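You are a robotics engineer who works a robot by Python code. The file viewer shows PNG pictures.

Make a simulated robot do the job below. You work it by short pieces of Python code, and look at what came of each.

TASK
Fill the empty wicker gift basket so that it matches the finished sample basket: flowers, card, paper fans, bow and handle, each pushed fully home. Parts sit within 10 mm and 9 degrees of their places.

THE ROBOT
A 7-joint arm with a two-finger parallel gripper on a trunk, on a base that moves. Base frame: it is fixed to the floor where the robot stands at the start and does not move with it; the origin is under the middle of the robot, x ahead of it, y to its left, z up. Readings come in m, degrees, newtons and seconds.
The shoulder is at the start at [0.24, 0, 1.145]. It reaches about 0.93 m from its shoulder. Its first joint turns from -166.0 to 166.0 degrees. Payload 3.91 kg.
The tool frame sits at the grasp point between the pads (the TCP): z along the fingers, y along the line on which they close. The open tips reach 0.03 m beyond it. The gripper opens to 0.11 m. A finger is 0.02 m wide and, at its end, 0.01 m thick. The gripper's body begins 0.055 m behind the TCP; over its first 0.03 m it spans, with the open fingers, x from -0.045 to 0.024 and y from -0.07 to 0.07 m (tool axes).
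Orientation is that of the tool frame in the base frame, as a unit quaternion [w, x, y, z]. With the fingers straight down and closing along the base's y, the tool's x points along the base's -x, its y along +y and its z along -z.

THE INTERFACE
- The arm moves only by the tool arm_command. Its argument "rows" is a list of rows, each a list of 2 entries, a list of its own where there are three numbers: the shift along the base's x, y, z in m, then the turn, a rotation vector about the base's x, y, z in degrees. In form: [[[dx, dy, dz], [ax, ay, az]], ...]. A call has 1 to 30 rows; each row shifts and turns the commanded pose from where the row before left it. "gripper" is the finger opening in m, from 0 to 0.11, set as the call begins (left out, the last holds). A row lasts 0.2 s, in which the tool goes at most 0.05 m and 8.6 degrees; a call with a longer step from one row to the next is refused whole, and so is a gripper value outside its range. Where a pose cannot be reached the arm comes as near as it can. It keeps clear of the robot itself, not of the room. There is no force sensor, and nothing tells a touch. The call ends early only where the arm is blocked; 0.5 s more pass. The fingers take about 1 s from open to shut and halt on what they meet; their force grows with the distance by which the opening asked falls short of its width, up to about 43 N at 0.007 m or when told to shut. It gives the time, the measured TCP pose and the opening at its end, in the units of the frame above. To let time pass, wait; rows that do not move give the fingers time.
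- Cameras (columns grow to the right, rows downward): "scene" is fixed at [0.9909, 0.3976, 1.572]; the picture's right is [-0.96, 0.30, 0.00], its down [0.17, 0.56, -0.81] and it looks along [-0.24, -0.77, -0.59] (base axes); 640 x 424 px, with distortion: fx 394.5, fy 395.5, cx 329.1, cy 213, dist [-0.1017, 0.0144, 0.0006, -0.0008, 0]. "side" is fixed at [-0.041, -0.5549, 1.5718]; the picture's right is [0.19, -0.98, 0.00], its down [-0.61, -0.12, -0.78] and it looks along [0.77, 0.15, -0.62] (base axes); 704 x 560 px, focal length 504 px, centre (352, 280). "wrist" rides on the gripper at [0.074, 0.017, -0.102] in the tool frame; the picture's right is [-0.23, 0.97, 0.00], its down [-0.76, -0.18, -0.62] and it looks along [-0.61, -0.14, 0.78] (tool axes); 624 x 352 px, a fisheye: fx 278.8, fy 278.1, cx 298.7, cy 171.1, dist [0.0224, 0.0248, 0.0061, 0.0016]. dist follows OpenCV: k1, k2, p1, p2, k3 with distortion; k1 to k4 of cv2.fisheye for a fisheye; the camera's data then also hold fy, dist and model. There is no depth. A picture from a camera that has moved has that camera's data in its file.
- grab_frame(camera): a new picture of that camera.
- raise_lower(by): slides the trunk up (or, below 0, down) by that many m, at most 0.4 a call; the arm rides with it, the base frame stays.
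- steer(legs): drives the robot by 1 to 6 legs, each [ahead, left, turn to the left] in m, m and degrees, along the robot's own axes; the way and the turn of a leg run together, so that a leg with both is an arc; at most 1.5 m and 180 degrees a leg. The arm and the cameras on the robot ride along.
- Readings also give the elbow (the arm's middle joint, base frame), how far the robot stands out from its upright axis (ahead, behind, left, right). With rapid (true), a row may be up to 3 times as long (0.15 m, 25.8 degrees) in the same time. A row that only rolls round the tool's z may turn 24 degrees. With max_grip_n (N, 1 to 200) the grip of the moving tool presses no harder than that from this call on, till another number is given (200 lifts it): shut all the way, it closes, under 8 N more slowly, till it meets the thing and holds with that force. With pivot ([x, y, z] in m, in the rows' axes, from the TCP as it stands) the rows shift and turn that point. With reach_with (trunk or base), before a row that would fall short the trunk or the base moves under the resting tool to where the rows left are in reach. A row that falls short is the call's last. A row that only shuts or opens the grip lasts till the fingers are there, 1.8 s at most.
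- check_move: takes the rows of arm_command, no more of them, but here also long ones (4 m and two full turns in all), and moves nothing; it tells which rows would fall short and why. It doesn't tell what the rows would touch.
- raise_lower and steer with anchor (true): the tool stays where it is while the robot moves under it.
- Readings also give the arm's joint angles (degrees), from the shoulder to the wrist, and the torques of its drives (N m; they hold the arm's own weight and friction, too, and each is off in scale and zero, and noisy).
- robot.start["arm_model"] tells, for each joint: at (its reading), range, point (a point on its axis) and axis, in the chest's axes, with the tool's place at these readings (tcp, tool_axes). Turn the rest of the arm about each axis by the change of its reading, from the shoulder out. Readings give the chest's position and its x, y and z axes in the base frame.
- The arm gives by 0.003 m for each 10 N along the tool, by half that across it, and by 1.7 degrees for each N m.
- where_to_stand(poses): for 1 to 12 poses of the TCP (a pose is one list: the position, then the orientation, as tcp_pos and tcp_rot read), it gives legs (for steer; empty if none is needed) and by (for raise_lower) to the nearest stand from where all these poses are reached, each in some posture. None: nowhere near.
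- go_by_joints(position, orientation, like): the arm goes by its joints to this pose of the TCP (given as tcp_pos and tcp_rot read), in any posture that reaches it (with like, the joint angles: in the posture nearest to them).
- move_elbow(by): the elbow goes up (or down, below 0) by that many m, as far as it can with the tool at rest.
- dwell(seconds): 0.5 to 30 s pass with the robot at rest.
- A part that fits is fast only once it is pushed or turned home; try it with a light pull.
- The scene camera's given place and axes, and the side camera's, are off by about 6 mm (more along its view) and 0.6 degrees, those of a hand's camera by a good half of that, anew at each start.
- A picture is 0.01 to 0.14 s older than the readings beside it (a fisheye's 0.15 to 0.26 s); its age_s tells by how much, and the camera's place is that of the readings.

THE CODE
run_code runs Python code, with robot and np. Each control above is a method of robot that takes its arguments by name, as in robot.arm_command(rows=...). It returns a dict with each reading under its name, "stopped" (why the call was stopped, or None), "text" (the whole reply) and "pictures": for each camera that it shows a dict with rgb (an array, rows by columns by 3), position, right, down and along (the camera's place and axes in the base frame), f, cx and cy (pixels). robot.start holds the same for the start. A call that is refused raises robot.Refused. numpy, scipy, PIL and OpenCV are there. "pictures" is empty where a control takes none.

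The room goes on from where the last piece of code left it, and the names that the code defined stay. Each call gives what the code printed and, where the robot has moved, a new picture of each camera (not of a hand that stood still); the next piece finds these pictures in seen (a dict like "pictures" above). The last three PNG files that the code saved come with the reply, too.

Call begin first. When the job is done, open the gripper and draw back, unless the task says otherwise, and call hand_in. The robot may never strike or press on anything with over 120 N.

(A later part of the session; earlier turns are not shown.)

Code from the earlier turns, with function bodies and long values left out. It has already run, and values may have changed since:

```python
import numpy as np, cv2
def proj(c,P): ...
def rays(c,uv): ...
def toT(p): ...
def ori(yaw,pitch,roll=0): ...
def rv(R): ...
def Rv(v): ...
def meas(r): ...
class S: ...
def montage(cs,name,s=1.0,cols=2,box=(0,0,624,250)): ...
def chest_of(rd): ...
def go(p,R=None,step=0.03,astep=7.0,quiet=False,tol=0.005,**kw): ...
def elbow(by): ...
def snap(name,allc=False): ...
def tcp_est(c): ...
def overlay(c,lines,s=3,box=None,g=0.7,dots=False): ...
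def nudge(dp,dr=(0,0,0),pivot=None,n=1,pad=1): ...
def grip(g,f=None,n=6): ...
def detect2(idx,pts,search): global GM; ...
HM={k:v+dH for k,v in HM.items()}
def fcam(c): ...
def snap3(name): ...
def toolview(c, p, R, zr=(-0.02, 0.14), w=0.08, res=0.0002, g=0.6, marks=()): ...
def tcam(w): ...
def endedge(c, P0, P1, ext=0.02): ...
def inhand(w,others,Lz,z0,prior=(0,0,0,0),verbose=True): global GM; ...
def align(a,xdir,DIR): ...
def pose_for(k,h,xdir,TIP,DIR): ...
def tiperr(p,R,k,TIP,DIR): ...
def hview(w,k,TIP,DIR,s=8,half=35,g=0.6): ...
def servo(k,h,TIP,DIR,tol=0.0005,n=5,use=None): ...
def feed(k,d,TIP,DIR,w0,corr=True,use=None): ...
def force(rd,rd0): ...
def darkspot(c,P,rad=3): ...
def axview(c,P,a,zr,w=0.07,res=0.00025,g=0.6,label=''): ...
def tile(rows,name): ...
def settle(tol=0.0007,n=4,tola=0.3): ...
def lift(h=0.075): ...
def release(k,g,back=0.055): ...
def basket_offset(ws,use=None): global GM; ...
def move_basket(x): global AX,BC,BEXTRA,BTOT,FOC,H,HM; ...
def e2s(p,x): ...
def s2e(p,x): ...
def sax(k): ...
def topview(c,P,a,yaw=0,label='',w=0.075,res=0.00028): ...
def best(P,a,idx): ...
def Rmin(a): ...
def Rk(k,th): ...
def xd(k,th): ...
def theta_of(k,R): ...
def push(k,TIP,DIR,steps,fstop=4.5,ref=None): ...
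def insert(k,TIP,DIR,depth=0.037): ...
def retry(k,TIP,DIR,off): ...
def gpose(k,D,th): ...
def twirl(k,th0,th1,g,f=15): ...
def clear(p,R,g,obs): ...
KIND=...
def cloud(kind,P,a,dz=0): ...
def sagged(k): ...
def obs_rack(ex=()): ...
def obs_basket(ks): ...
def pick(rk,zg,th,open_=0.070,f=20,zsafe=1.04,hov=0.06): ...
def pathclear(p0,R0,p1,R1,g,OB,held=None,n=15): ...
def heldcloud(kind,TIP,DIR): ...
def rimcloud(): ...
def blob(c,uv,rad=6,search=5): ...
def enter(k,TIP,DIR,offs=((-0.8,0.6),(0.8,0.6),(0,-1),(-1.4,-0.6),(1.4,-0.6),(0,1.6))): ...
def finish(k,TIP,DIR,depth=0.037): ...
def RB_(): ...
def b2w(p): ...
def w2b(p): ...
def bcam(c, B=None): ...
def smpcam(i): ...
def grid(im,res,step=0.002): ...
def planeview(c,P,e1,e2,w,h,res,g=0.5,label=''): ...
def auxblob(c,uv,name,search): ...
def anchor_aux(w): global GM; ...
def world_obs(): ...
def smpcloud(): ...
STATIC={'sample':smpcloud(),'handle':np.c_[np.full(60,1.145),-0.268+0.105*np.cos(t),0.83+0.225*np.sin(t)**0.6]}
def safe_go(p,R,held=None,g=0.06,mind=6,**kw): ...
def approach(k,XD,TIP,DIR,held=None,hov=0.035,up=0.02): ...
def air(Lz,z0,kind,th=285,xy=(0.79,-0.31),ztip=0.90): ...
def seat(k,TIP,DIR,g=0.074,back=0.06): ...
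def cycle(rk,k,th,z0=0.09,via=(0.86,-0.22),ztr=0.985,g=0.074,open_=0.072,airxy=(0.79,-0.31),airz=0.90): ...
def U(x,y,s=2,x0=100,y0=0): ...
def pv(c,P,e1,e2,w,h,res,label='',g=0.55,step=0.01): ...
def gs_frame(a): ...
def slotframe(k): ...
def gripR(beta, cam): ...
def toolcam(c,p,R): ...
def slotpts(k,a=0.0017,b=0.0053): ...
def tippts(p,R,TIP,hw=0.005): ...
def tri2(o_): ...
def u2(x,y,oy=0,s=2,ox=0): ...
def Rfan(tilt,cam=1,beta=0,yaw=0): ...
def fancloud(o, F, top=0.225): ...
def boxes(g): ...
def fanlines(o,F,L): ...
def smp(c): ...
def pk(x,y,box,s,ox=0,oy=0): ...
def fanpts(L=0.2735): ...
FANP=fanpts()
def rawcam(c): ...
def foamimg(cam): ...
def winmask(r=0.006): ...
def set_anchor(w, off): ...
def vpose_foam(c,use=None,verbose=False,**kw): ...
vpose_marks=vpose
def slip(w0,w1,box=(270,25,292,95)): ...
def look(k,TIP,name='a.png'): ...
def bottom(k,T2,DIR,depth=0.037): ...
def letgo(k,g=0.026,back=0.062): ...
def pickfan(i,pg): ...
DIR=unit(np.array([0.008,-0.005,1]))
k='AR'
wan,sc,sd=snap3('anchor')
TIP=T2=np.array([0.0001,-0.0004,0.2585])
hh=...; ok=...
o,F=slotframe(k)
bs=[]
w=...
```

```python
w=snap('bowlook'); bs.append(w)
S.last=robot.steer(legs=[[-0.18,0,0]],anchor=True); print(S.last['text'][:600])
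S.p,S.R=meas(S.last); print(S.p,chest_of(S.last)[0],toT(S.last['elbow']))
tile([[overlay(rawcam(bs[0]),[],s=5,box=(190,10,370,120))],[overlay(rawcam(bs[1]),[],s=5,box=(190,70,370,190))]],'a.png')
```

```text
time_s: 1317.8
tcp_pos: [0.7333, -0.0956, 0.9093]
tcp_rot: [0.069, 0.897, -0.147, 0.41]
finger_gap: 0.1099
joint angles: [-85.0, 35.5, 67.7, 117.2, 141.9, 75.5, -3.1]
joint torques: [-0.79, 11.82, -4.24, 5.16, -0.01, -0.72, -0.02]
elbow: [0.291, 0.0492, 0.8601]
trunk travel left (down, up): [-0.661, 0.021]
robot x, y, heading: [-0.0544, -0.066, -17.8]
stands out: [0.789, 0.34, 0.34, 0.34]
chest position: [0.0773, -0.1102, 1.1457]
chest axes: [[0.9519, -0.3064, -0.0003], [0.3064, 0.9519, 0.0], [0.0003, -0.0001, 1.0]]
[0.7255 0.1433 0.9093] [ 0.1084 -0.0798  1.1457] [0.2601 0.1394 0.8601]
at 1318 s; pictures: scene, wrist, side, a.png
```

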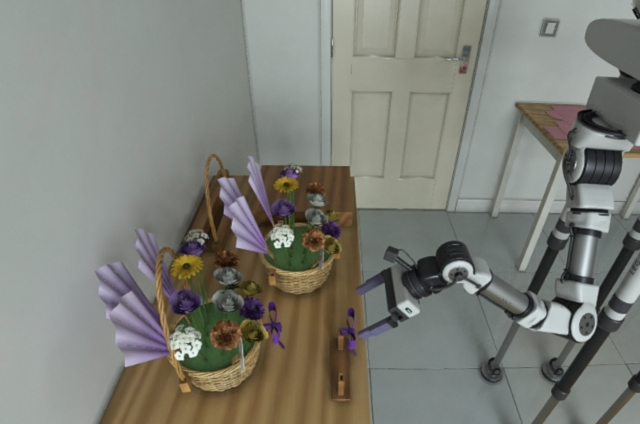

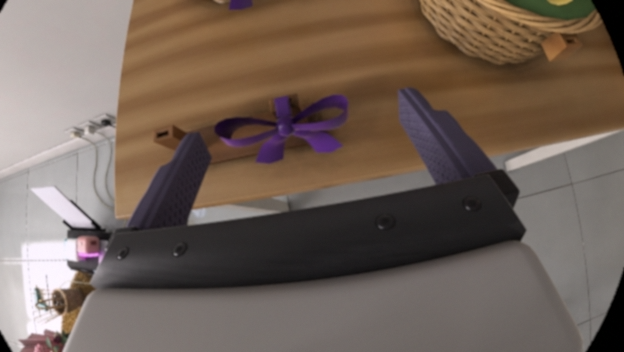

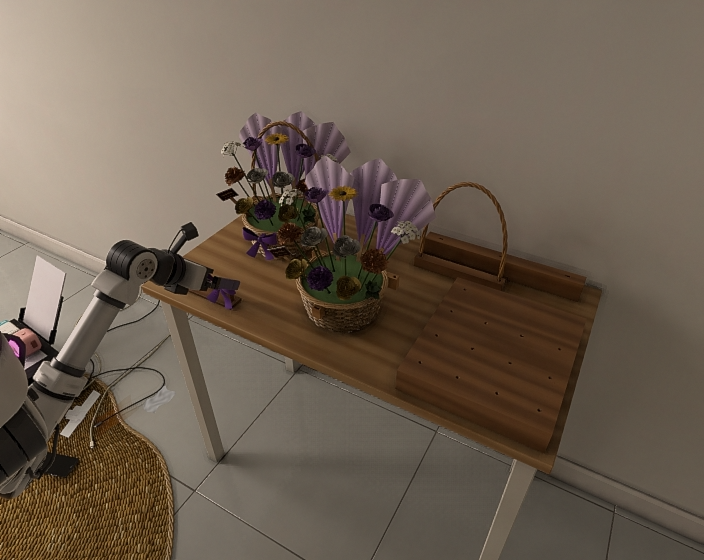

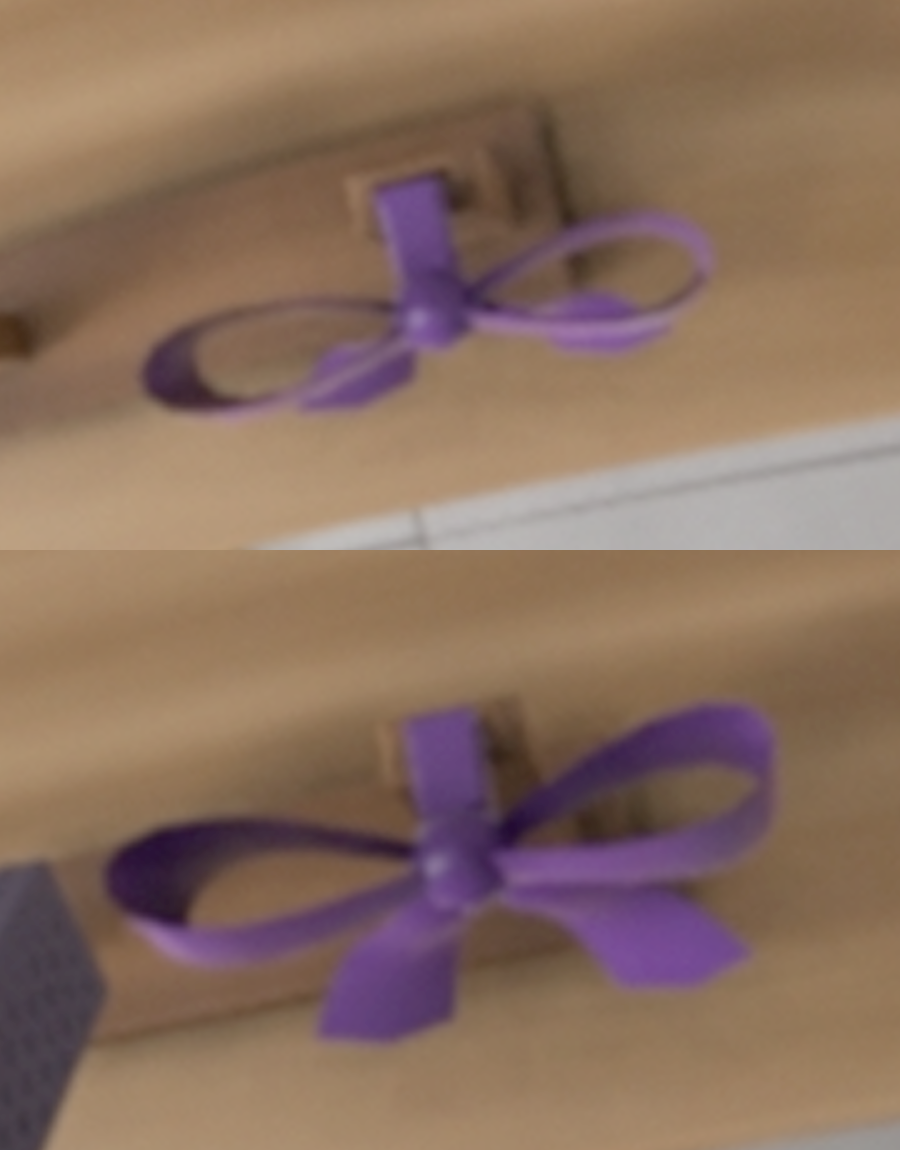

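```python
K,_=tri2([(rawcam(bs[0]),pk(436,315,(190,10),5)),(rawcam(bs[1]),pk(461,870,(190,70),5,0,550))]); print('knot',K,_)
for n_,a_,b_ in (('bridge L',(375,188),(405,718)),('bridge R',(441,175),(478,706)),('tail L',(298,406),(318,1036)),('tail R',(672,333),(750,954)),('post L',(347,180),(378,726)),('post R',(485,145),(518,698))):
    print(n_,tri2([(rawcam(bs[0]),pk(*a_,(190,10),5)),(rawcam(bs[1]),pk(*b_,(190,70),5,0,550))]))
STATIC['bowstand']=np.array([[u_,v_,z_] for u_ in np.arange(0.745,0.795,0.008) for v_ in np.arange(K[1]-0.058,K[1]+0.06,0.008) for z_ in np.arange(0.79,K[2]+0.024,0.008)]+[[0.785,0.268,z_] for z_ in np.arange(0.79,0.845,0.01)])
def aimpose(P,R,d=0.16,row=95,col=305):
    tc=tcam(S.shots[567]); r_=rays(tc,[[col,row]])[0]; r_=r_/np.linalg.norm(r_)
    return np.asarray(P)-R@(tc['position']+r_*d)
elbow(0.2)
for R,d in ((ori(0,10,0),0.19),(ori(0,-8,0),0.19),(ori(-40,15,0),0.21),(ori(0,75,-90),0.19)):
    p=aimpose(K+[0.01,0,-0.005],R,d)
    try:
        print(p,clear(np.array(p),R,0.11,world_obs()))
        if R[2,2]<-0.9: safe_go(S.p+[-0.02,0,0.08],None,None,0.11,mind=12)
        safe_go(p,R,None,0.11,mind=12); w=snap('bowlook'); bs.append(w); print(w['i'],w['rd']['joint angles'],np.round(toT(w['rd']['elbow']),2))
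    except RuntimeError as e: print(e); break
montage(bs[2:],'a.png',s=4,cols=2,box=(190,20,420,180))
```

```text
knot [0.7626 0.1576 0.8432] 0.39
bridge L (array([0.7854, 0.1617, 0.8496]), 0.21)
bridge R (array([0.785 , 0.1508, 0.8491]), 0.29)
tail L (array([0.7536, 0.1958, 0.7993]), 0.24)
tail R (array([0.7517, 0.1187, 0.8063]), 0.16)
post L (array([0.7893, 0.1676, 0.8414]), 0.34)
post R (array([0.7898, 0.1449, 0.8393]), 1.36)
elbow [0.2322 0.2751 1.0652] [-90.9, 77.9, 98.6, 117.2, 133.0, 45.7, -39.0] [-0.3  0.3  0.1]
[0.7029 0.1625 0.8525] (np.float64(11.2), 'bowstand', 7)
path (np.float64(5.6), 'bowstand', 4, np.float64(0.57))
too close
Traceback (most recent call last):
  File "code130", line 17, in <module>
    montage(bs[2:],'a.png',s=4,cols=2,box=(190,20,420,180))
    ~~~~~~~^^^^^^^^^^^^^^^^^^^^^^^^^^^^^^^^^^^^^^^^^^^^^^^^
  File "code8", line 9, in montage
    Image.fromarray(np.vstack([np.hstack(ims[i:i+cols]) for i in range(0,len(ims),cols)])).save(name)
                    ~~~~~~~~~^^^^^^^^^^^^^^^^^^^^^^^^^^^^^^^^^^^^^^^^^^^^^^^^^^^^^^^^^^^^
ValueError: need at least one array to concatenate
at 1320 s; pictures: scene, wrist, side
```

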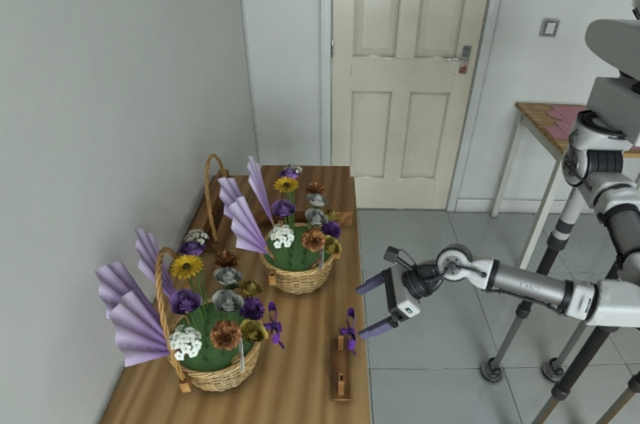

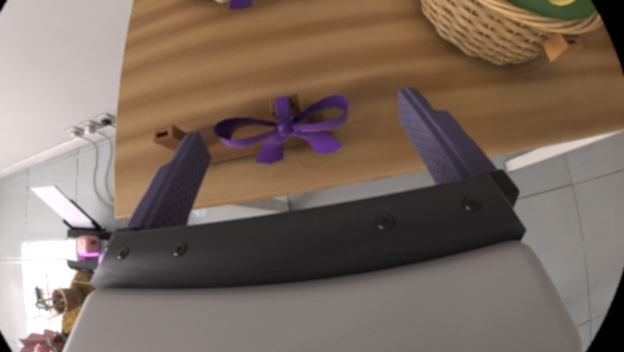

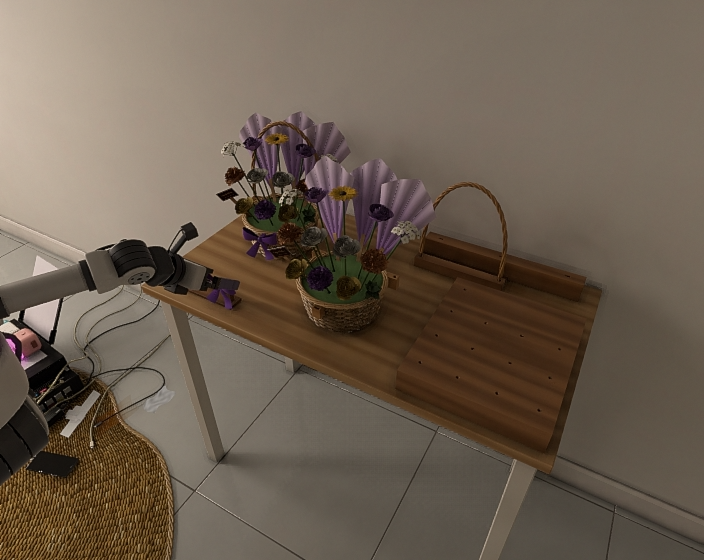

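```python
STATIC['table']=np.array([[u_,v_,0.78] for u_ in np.arange(0.72,0.9,0.008) for v_ in np.arange(-0.3,0.36,0.008)])
safe_go(S.p+[-0.04,0.01,0.0],None,None,0.11,mind=10)
for R,d in ((ori(0,10,0),0.21),(ori(0,-12,0),0.21),(ori(-45,15,0),0.23),(ori(0,80,-90),0.21)):
    p=aimpose(K+[0.01,0,-0.005],R,d)
    try:
        print(p,clear(np.array(p),R,0.11,world_obs()))
        if R[2,2]<-0.9: safe_go(S.p+[-0.01,0,0.08],None,None,0.11,mind=12)
        safe_go(p,R,None,0.11,mind=12); w=snap('bowlook'); bs.append(w); print(w['i'],w['rd']['joint angles'],np.round(toT(w['rd']['elbow']),2))
    except RuntimeError as e: print(e); break
if len(bs)>2: montage(bs[2:],'a.png',s=4,cols=2,box=(190,20,420,180))
```

```text
[0.686  0.1612 0.8632] (np.float64(28.3), 'bowstand', 7)
737 [-116.0, 48.2, 109.6, 116.3, 156.7, 14.9, -21.9] [0.12 0.17 0.9 ]
[0.683  0.1612 0.8289] (np.float64(30.6), 'bowstand', 7)
CHECK: would fall short: row 1, 2, 3, 4, 5 (row 1: the arm would meet the robot's body; short by 0.004 m and 3.0 degrees; another posture of the arm reaches the last pose; with reach_with the robot looks for a place from which the rows are in reach)
not reachable
at 1323 s; pictures: scene, wrist, side, a.png
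```

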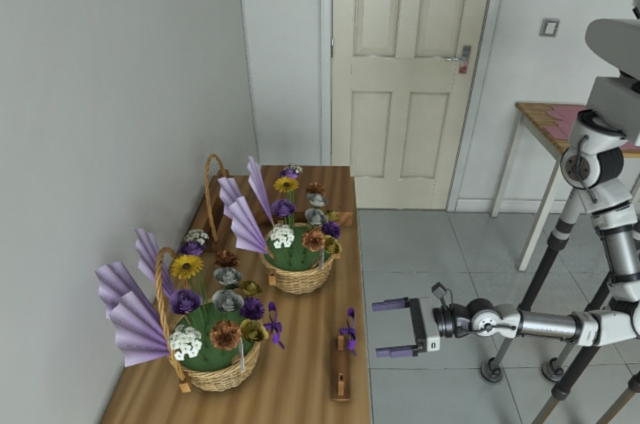

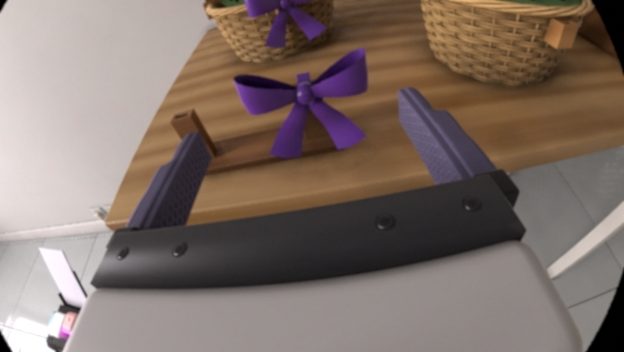

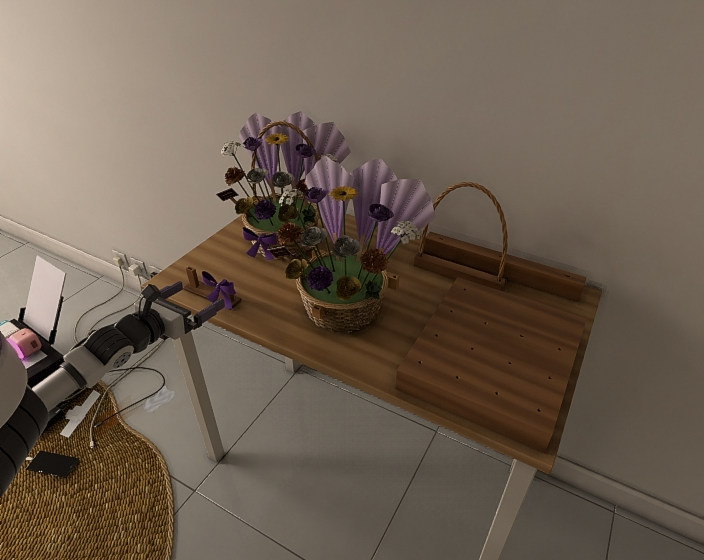

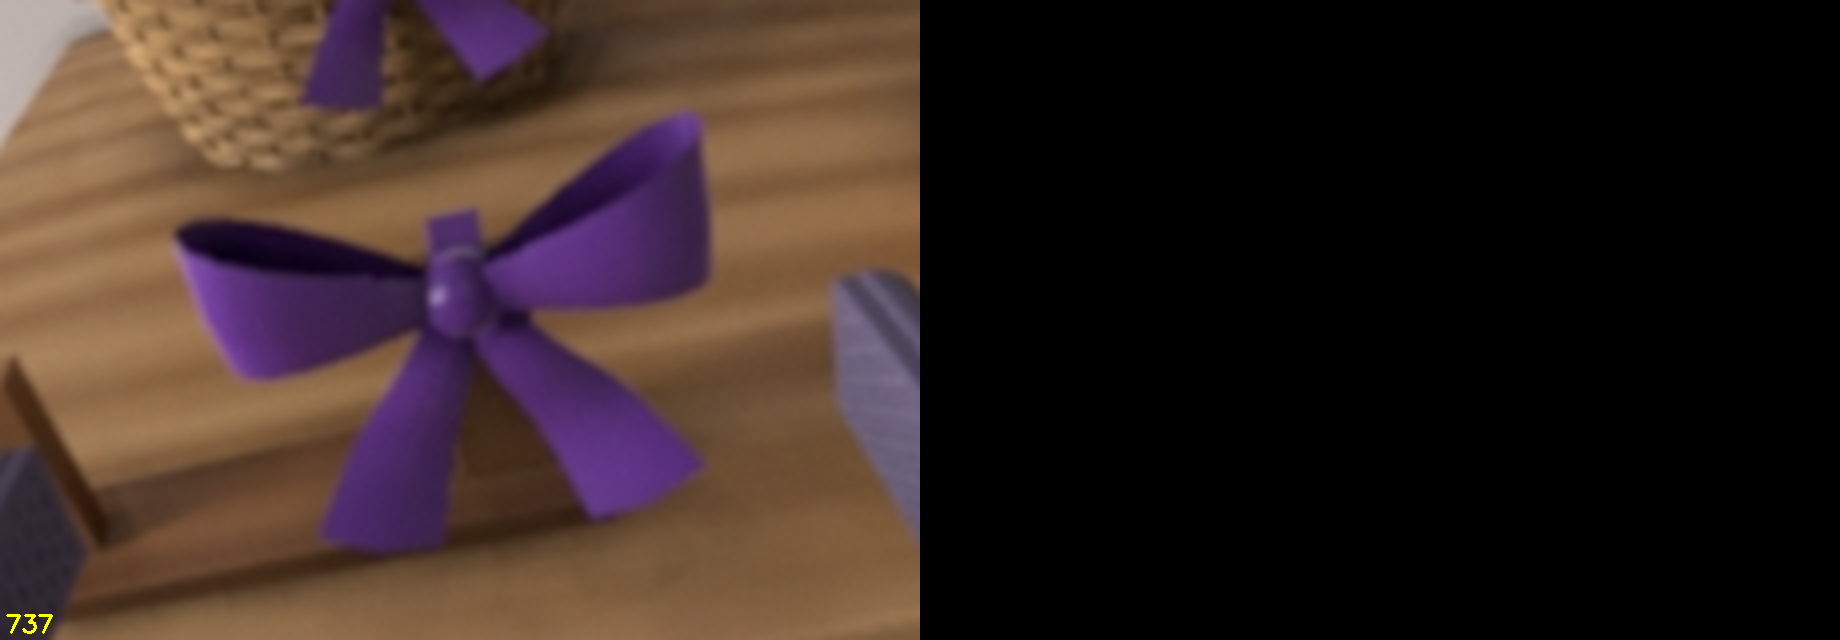

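```python
safe_go([0.69,0.14,0.98],ori(0,45,0),None,0.11,mind=12); elbow(0.35)
for P_,R,d in ((K+[0.01,0,0],ori(0,85,-90),0.21),(K+[0.01,0,0],ori(0,85,-90)@Rv([0,-30,0]),0.23)):
    p=aimpose(P_,R,d)
    try:
        print(p,clear(np.array(p),R,0.11,world_obs()))
        safe_go(p,R,None,0.11,mind=12); w=snap('bowlook'); bs.append(w); print(w['i'],w['rd']['joint angles'],np.round(toT(w['rd']['elbow']),2))
    except RuntimeError as e: print(e); break
safe_go([0.69,0.05,1.0],ori(0,60,-20),None,0.11,mind=12)
BS0=np.array([0.79,-0.0895,0.872]); ss=[]
for R,d,row in ((ori(0,35,0),0.21,80),(ori(0,15,0),0.20,80),(ori(35,25,0),0.22,80)):
    p=aimpose(BS0,R,d,row)
    try:
        print(p,clear(np.array(p),R,0.11,world_obs()))
        safe_go(p,R,None,0.11,mind=12); w=snap('slotlook'); ss.append(w); print(w['i'],w['rd']['joint angles'],np.round(toT(w['rd']['elbow']),2))
    except RuntimeError as e: print(e); break
montage(bs[3:]+ss,'a.png',s=4,cols=2,box=(190,10,420,170))
```

```text
elbow [0.2414 0.2571 1.2803] [-89.6, 113.1, 107.5, 124.0, 122.0, 28.5, -59.4] [-1.1 -1.3  0.2]
[0.7613 0.1672 0.9322] (np.float64(49.3), 'bowstand', 4)
738 [-64.1, 99.0, 101.6, 83.0, 80.7, 75.0, -106.2] [0.39 0.23 1.19]
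[0.763  0.2265 0.9278] (np.float64(44.9), 'bowstand', 4)
739 [-63.3, 87.3, 91.8, 54.0, 60.8, 87.9, -77.4] [0.4  0.23 1.12]
[ 0.7129 -0.0836  0.9252] (np.float64(41.4), 'F1', 4)
740 [-63.7, 90.8, 106.9, 133.8, 158.4, 66.7, -89.6] [0.39 0.23 1.13]
[ 0.7076 -0.083   0.8899] (np.float64(54.0), 'F1', 4)
CHECK: would fall short: row 2, 3, 4 (row 2: joint 5 at its end (1 is at the shoulder); short by 0.012 m and 7.0 degrees; another posture of the arm reaches the last pose; with reach_with the robot looks for a place from which the rows are in reach)
not reachable
at 1339 s; pictures: scene, wrist, side, a.png
```

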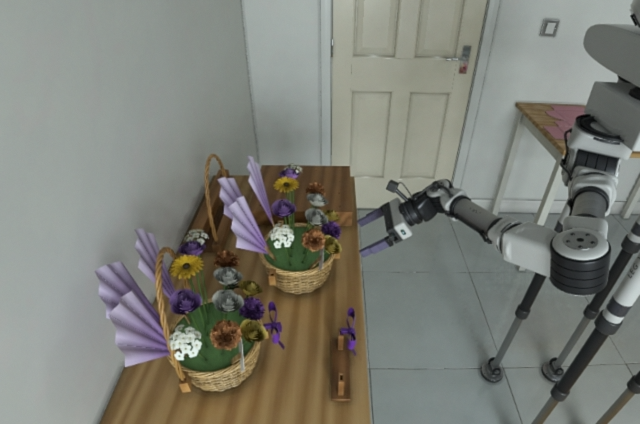

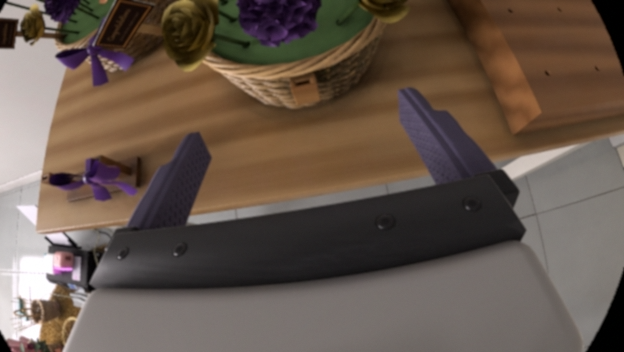

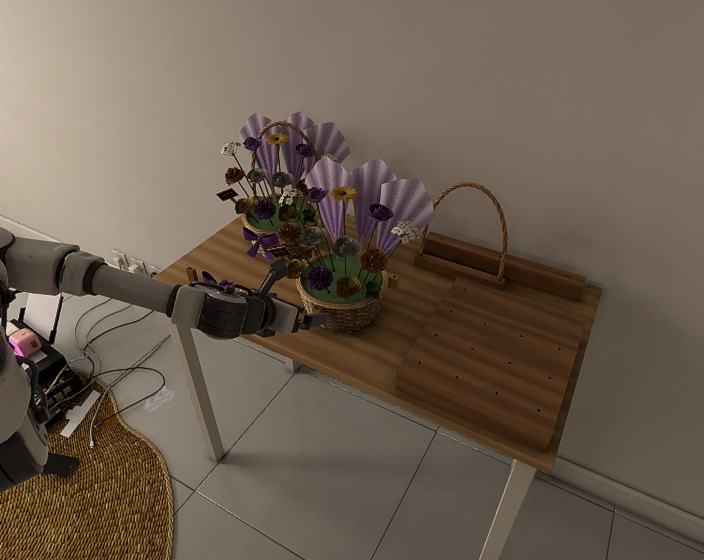

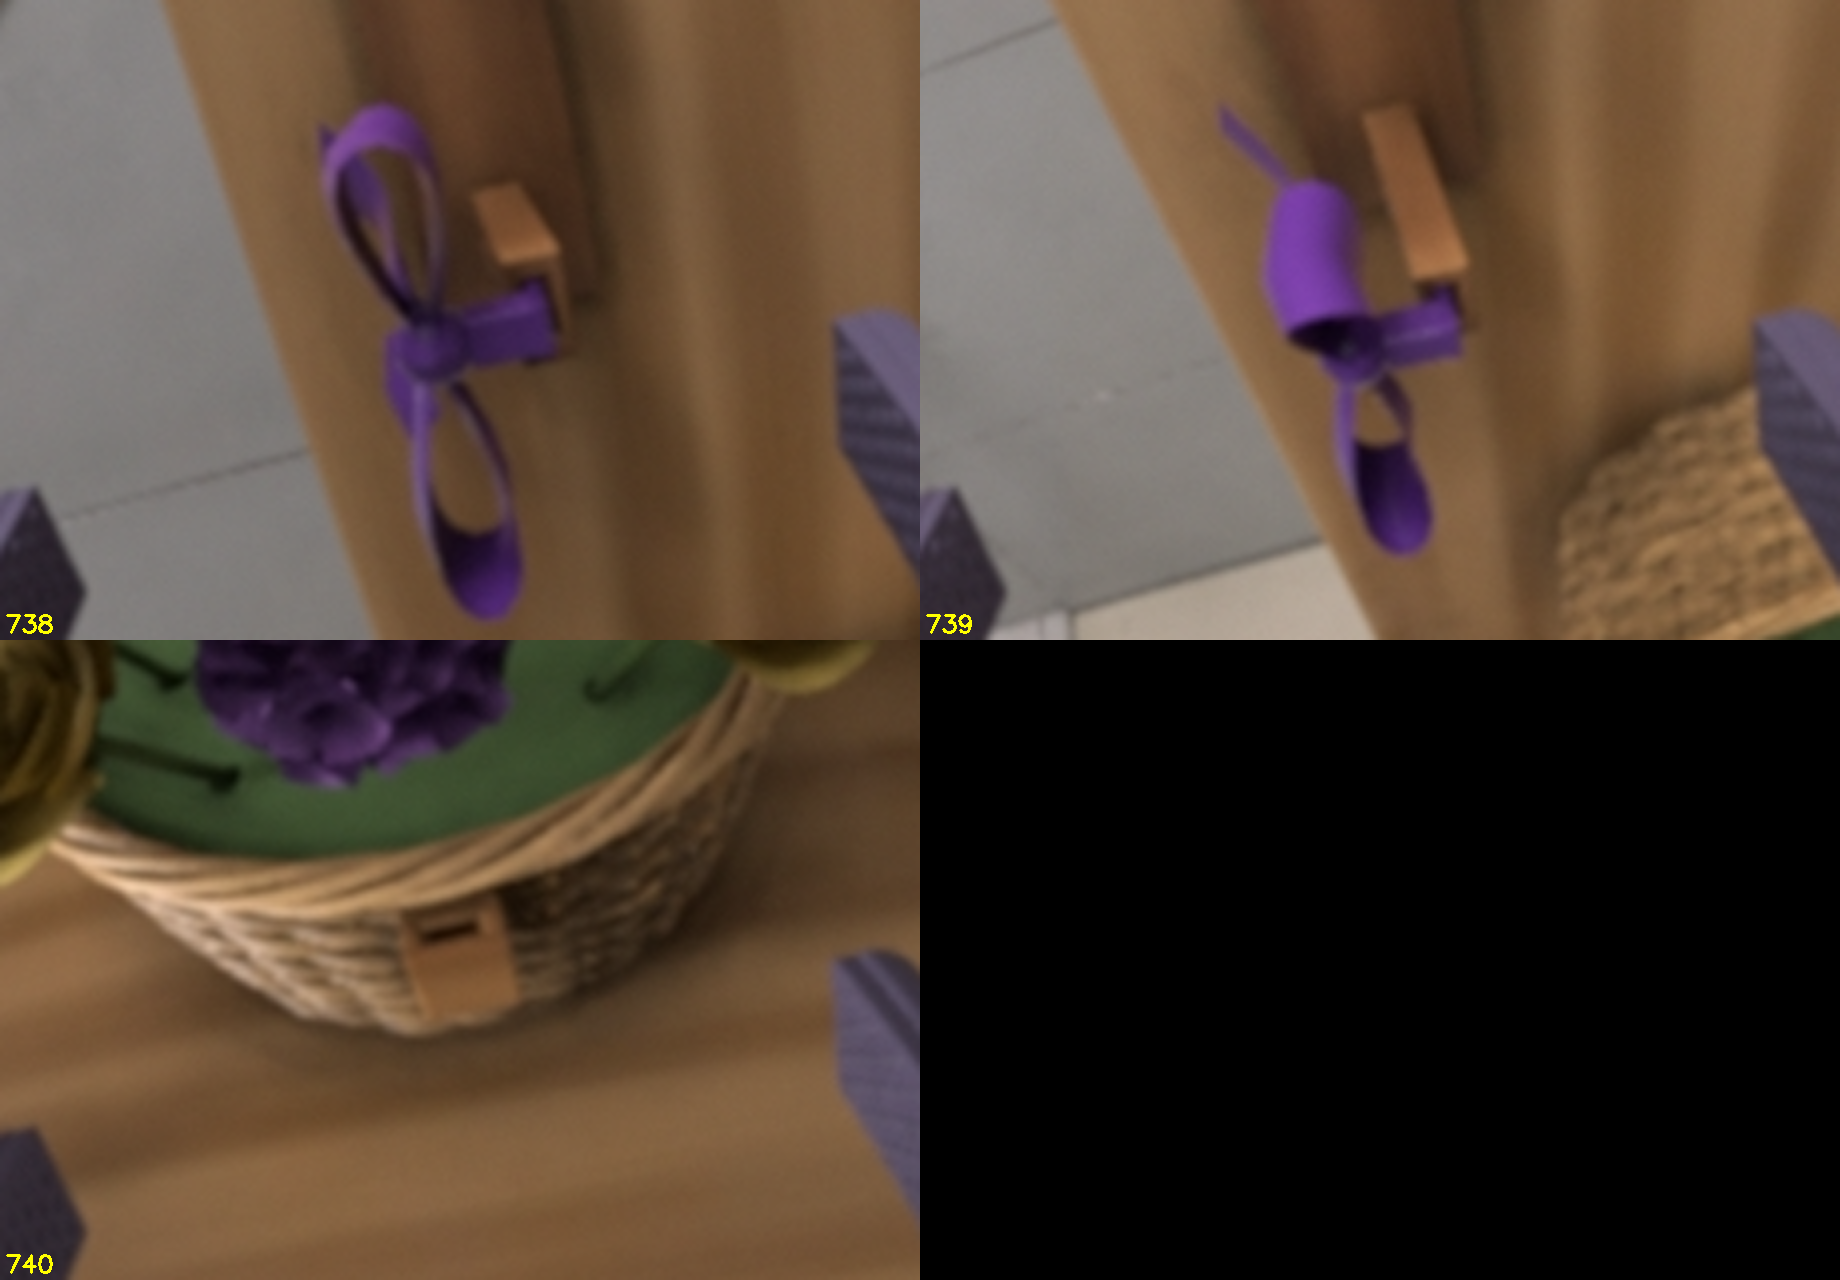

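```python
cb=[rawcam(q) for q in bs]; cs_=rawcam(ss[0])
top=[pv(cb[j],[0.765,0.156,0.8495],[0,-1,0],[-1,0,0],0.13,0.07,0.00016,'top %d'%j,step=0.005) for j in (0,3)]
fr=[pv(cb[2],[0.7615,0.156,0.835],[0,-1,0],[0,0,-1],0.13,0.09,0.00016,'front',step=0.005),pv(cb[4],[0.77,0.1615,0.835],[1,0,0],[0,0,-1],0.07,0.09,0.00016,'side v=161.5',step=0.005)]
sl=[pv(q,[0.795,-0.09,0.862],[0,-1,0],[-1,0,0],0.05,0.05,0.000125,'slot',step=0.005) for q in (cs_,cb[0],cb[1],cb[2])]
tile([top,fr,sl],'a.png')
```

```text
at 1339 s; pictures: a.png
```

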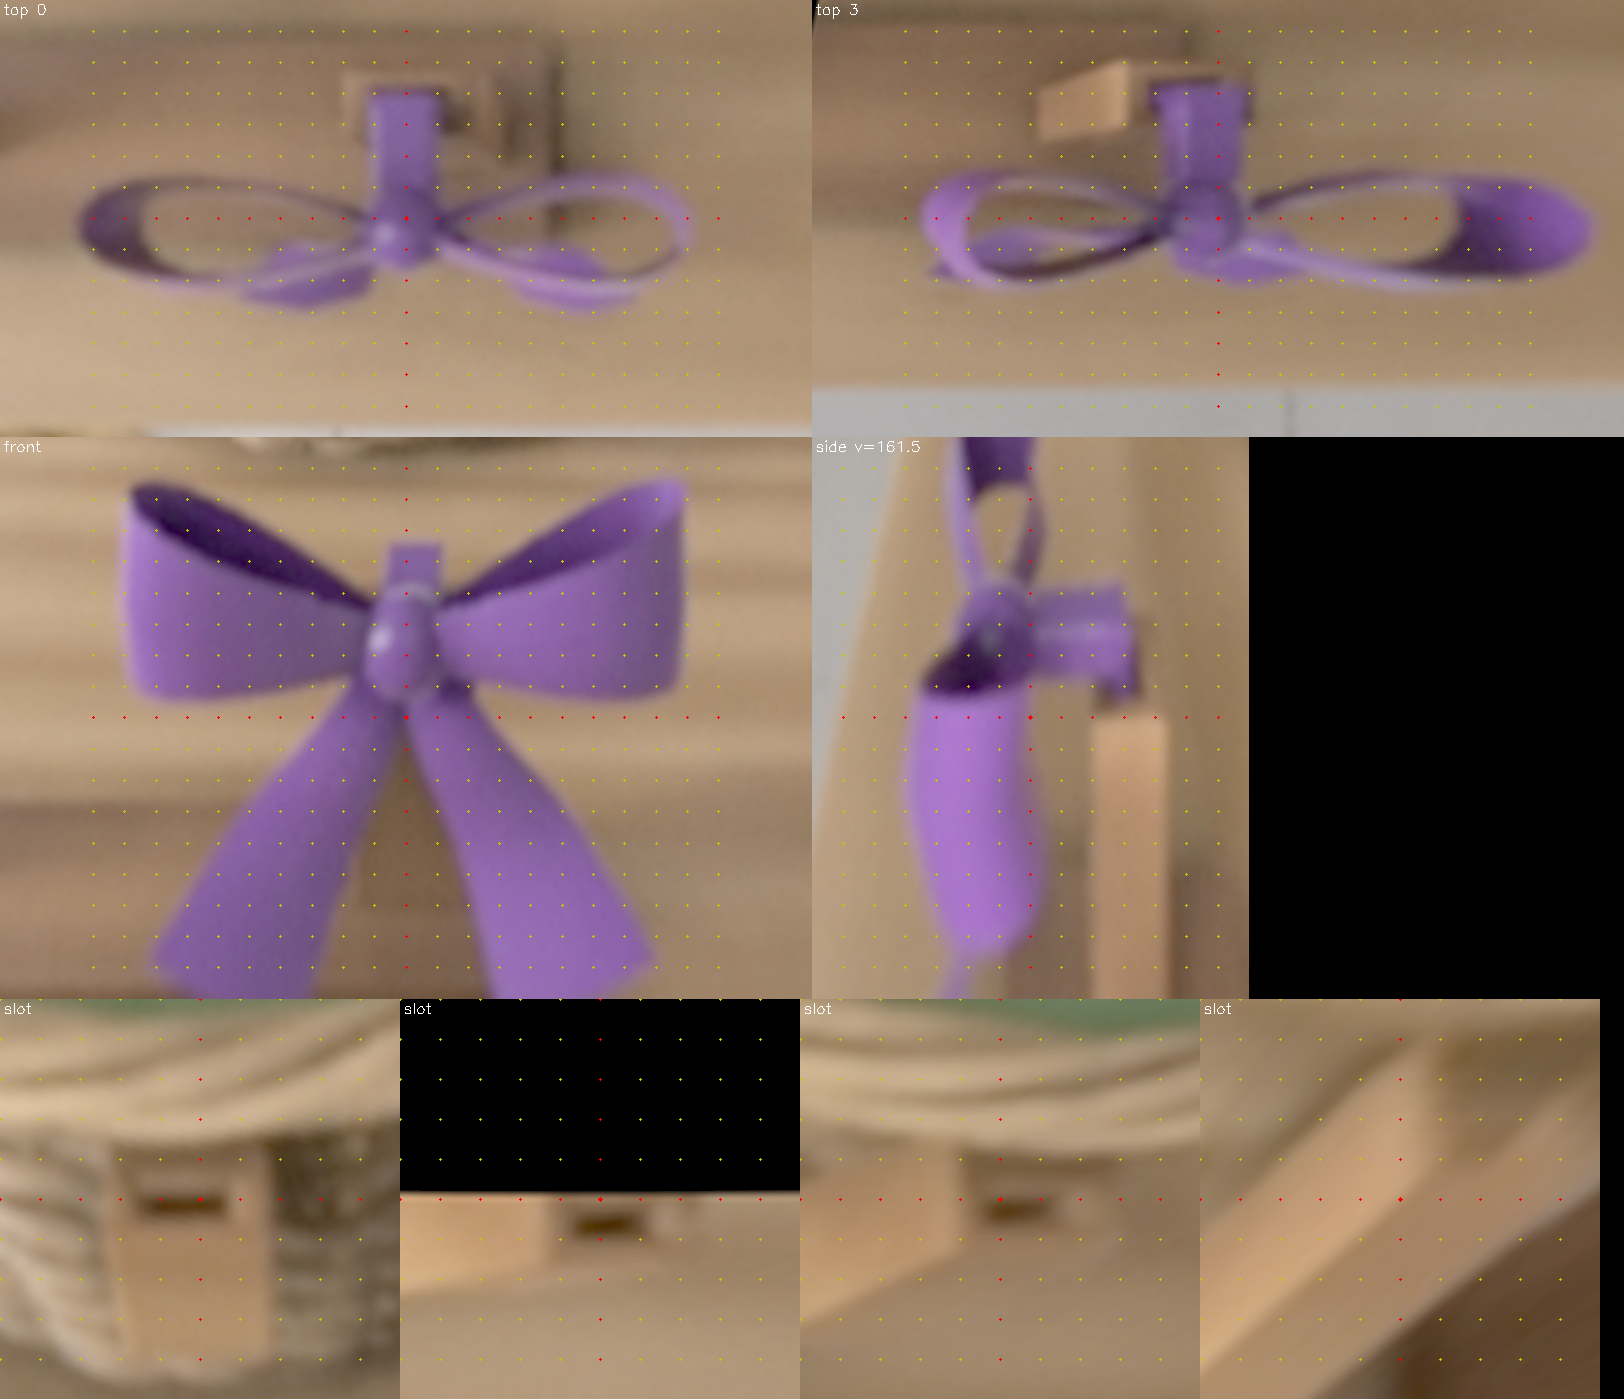

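```python
def bowcloud(tab=0.03):
    # origin: middle of the bridge's rear top edge; axes u,v,z
    P=[]
    for s_ in(-1,1):
        for t in np.linspace(0,1,14):
            y=0.005+0.040*t; hw=0.0085*np.sin(np.pi*min(t,0.999)**1.6)**0.6
            for z in np.linspace(-0.008-0.003*t,0.002+0.017*t,6):
                for d in(-hw,hw): P.append([-0.0225+d,s_*y,z])
        for t in np.linspace(0,1,14):
            for d in(-1,0,1): P.append([-0.0225-0.011*t,s_*(0.004+0.024*t+d*(0.004+0.008*t)),-0.008-0.044*t])
    for u_ in np.linspace(-0.029,0,8):
        for y in(-0.005,0.005): P.append([u_,y,0])
    for z in np.linspace(-tab,0,8):
        for y in(-0.005,0.005): P.append([-0.001,y,z])
    return np.array(P)
BO=np.array([0.7855,0.1563,0.8495])
STATIC['bowstand']=np.array([[u_,v_,z_] for u_ in (0.778,0.79) for v_ in (0.145,0.156,0.167,0.257,0.279) for z_ in np.arange(0.79,0.842,0.005)])
STATIC['bow']=bowcloud()+BO
Rb=ori(0,40,0); C=np.array([0.763,0.1565,0.854]); pb=C-0.014*Rb[:,2]-0.0019*Rb[:,1]
print(pb,clear(pb,Rb,0.11,world_obs()))
safe_go([0.69,-0.05,0.95],Rb,None,0.11,mind=12)
safe_go(pb-Rb[:,2]*0.07,Rb,None,0.11,mind=12); elbow(0.2)
safe_go(pb-Rb[:,2]*0.035,Rb,None,0.11,mind=8,step=0.012); settle()
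w=snap('bowpre'); cam=rawcam(w); print(w['rd']['joint angles'])
p_,R_=tcp_est(w)
tile([[overlay(cam,[STATIC['bow']],s=4,box=(160,20,470,220))]],'a.png')
```

```text
[0.7523 0.1584 0.863 ] (np.float64(9.8), 'bow', 7)
elbow [0.2736 0.256  1.2671] [-82.9, 113.2, 123.4, 120.5, 163.4, 20.9, -97.5] [-1.9 -2.   1.4]
 settled [ 0.7 -0.4 -0.8] [ 0.32  0.09 -0.08] 3
[-81.3, 104.2, 120.4, 114.6, 153.6, 23.7, -81.8]
at 1349 s; pictures: scene, wrist, side, a.png
```

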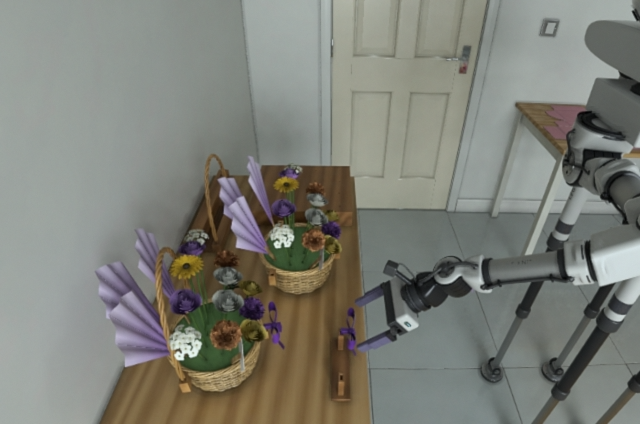

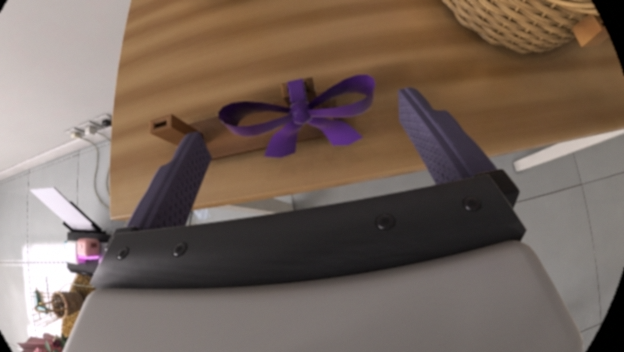

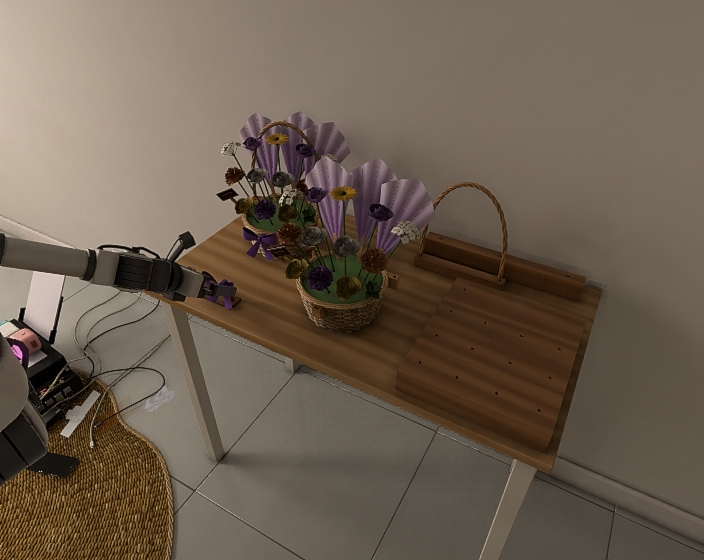

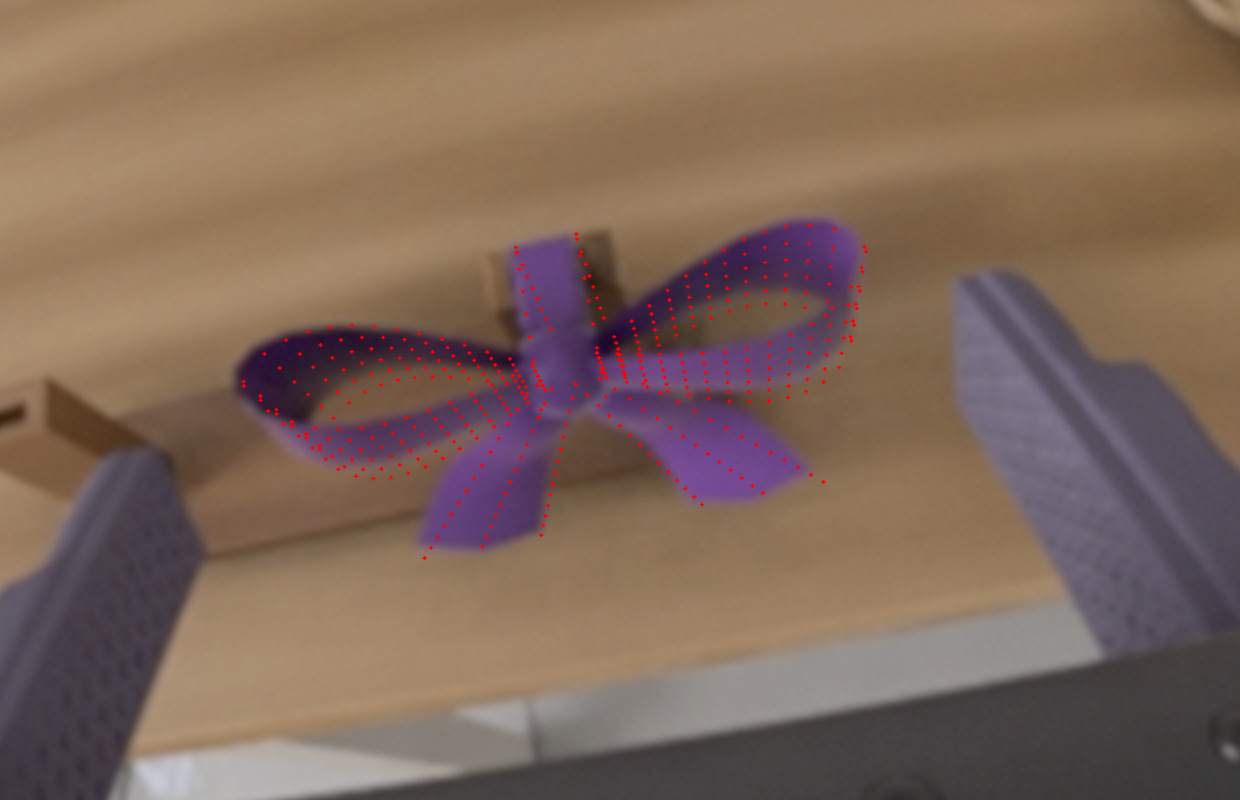

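```python
pb=pb+[0,0.0006,0]
go(pb,step=0.008,quiet=True); settle(n=5)
w0=snap('bowpre'); print(tcp_est(w0)[0],w0['rd']['joint angles'])
grip(0.097,n=3); grip(0.080,10,n=8); w1=snap('bowgrip'); print(np.round(force(w1['rd'],w0['rd']),1))
tile([[overlay(rawcam(q),[STATIC['bow'][-32:]],s=4,box=(160,50,470,230))] for q in (w0,w1)],'a.png')
```

```text
settled [-0.1  0.9 -1.6] [ 0.12 -0.25  0.07] 0
[0.7521 0.1599 0.8614] [-80.7, 92.5, 116.8, 107.8, 148.4, 26.4, -67.3]
gap 0.1009 tcp [-0.6  0.7 -0.7]
gap 0.089 tcp [-0.9 -0.9  0.2]
[0.1 2.6 0.4]
at 1357 s; pictures: scene, wrist, side, a.png
```

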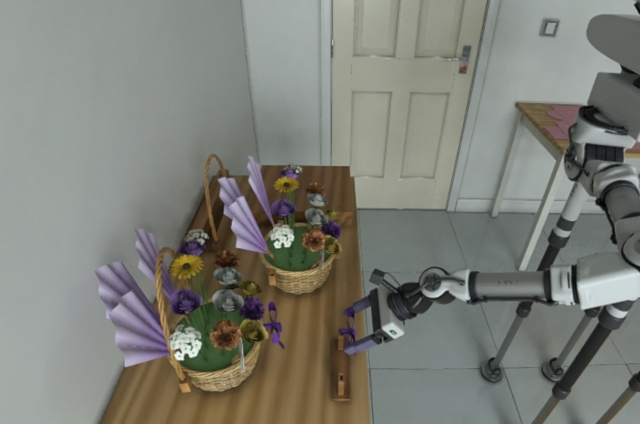

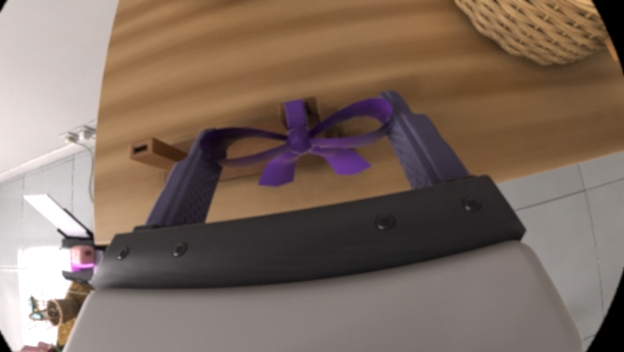

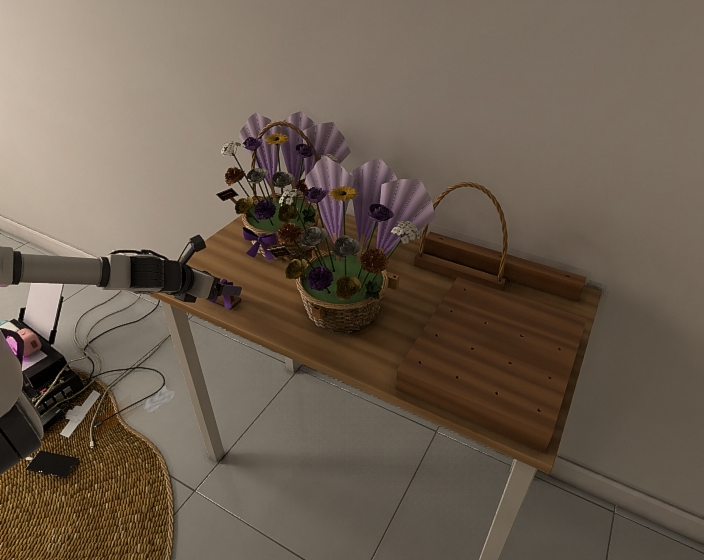

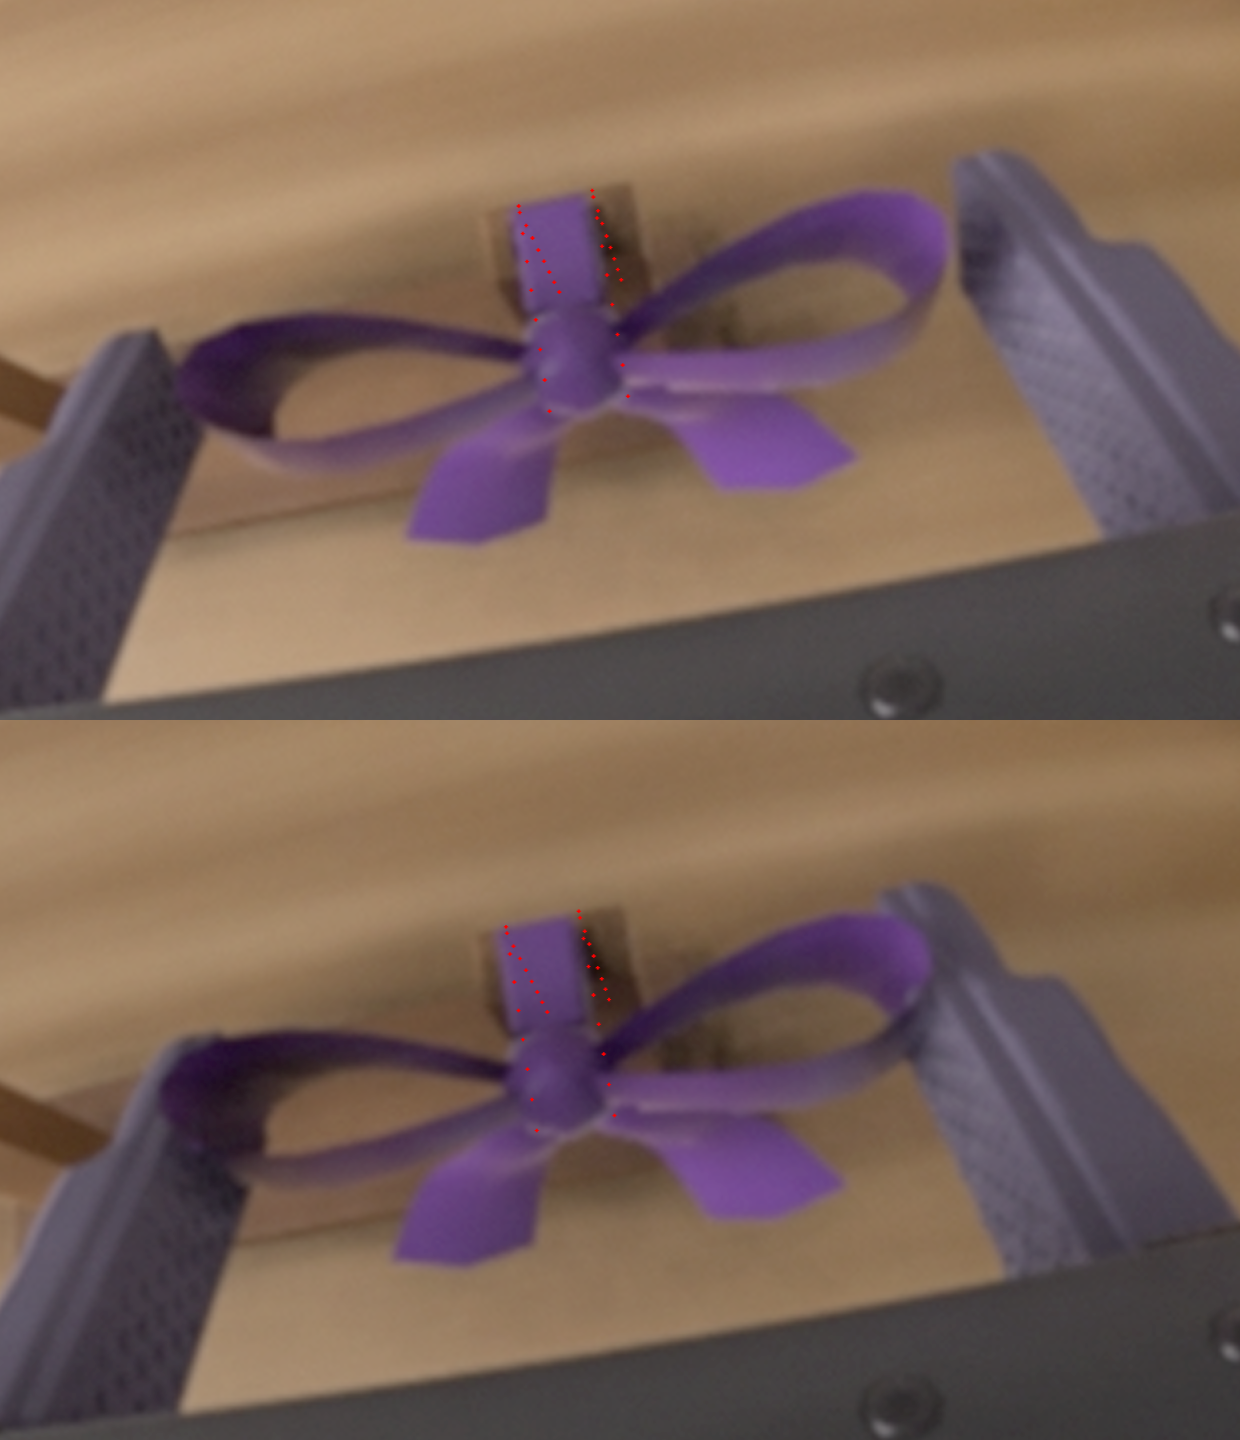

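```python
nudge([0,-0.0014,0]); grip(0.080,18,n=4); w1=snap('bowgrip'); print(np.round(force(w1['rd'],w0['rd']),1)); S.p,S.R=tcp_est(w1)
def bslip(a,b): return slip(a,b,(240,112,370,170))
ws=[w1]
for dz in (0.006,0.012,0.012,0.015):
    go(S.p+[0,0,dz],step=0.005,quiet=True); w=snap('bowlift'); ws.append(w); F_=force(w['rd'],w0['rd']); print(np.round(F_,1),tcp_est(w)[0],w['rd']['finger_gap'],bslip(w1,w),w['rd']['joint angles'])
    if np.linalg.norm(F_)>6: break
w,sc,sd=snap3('bowup'); u_=proj(sc,BO)[0].astype(int); v_=proj(sd,BO)[0].astype(int)
tile([[overlay(rawcam(q),[],s=4,box=(250,70,350,190)) for q in ws[::2]],[overlay(sc,[],s=10,box=(u_[0]-20,u_[1]-45,u_[0]+40,u_[1]+30)),overlay(sd,[],s=10,box=(v_[0]-35,v_[1]-45,v_[0]+30,v_[1]+30))]],'a.png')
```

```text
gap 0.0886 tcp [-0.7 -1.   0.2]
[0.5 0.5 1.6]
[3.1 1.3 1.3] [0.7516 0.1583 0.8664] 0.0886 (array([0., 0.]), 0.9989702701568604) [-80.4, 93.7, 116.7, 108.1, 146.8, 26.2, -66.9]
[2.1 0.1 1.9] [0.7523 0.1587 0.8802] 0.0886 (array([0.25, 0.  ]), 0.9959686398506165) [-80.7, 95.4, 116.0, 109.0, 145.0, 26.4, -66.7]
[ 0.4  0.6 -0.5] [0.7534 0.1579 0.8908] 0.0886 (array([0.25, 0.25]), 0.990222156047821) [-80.8, 96.5, 115.2, 109.6, 143.7, 26.4, -66.4]
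[ 2.3  0.8 -1.6] [0.7524 0.1579 0.9075] 0.0886 (array([0.25, 0.25]), 0.9857416749000549) [-80.9, 99.3, 115.0, 110.6, 142.0, 25.8, -67.3]
at 1366 s; pictures: scene, wrist, side, a.png
```

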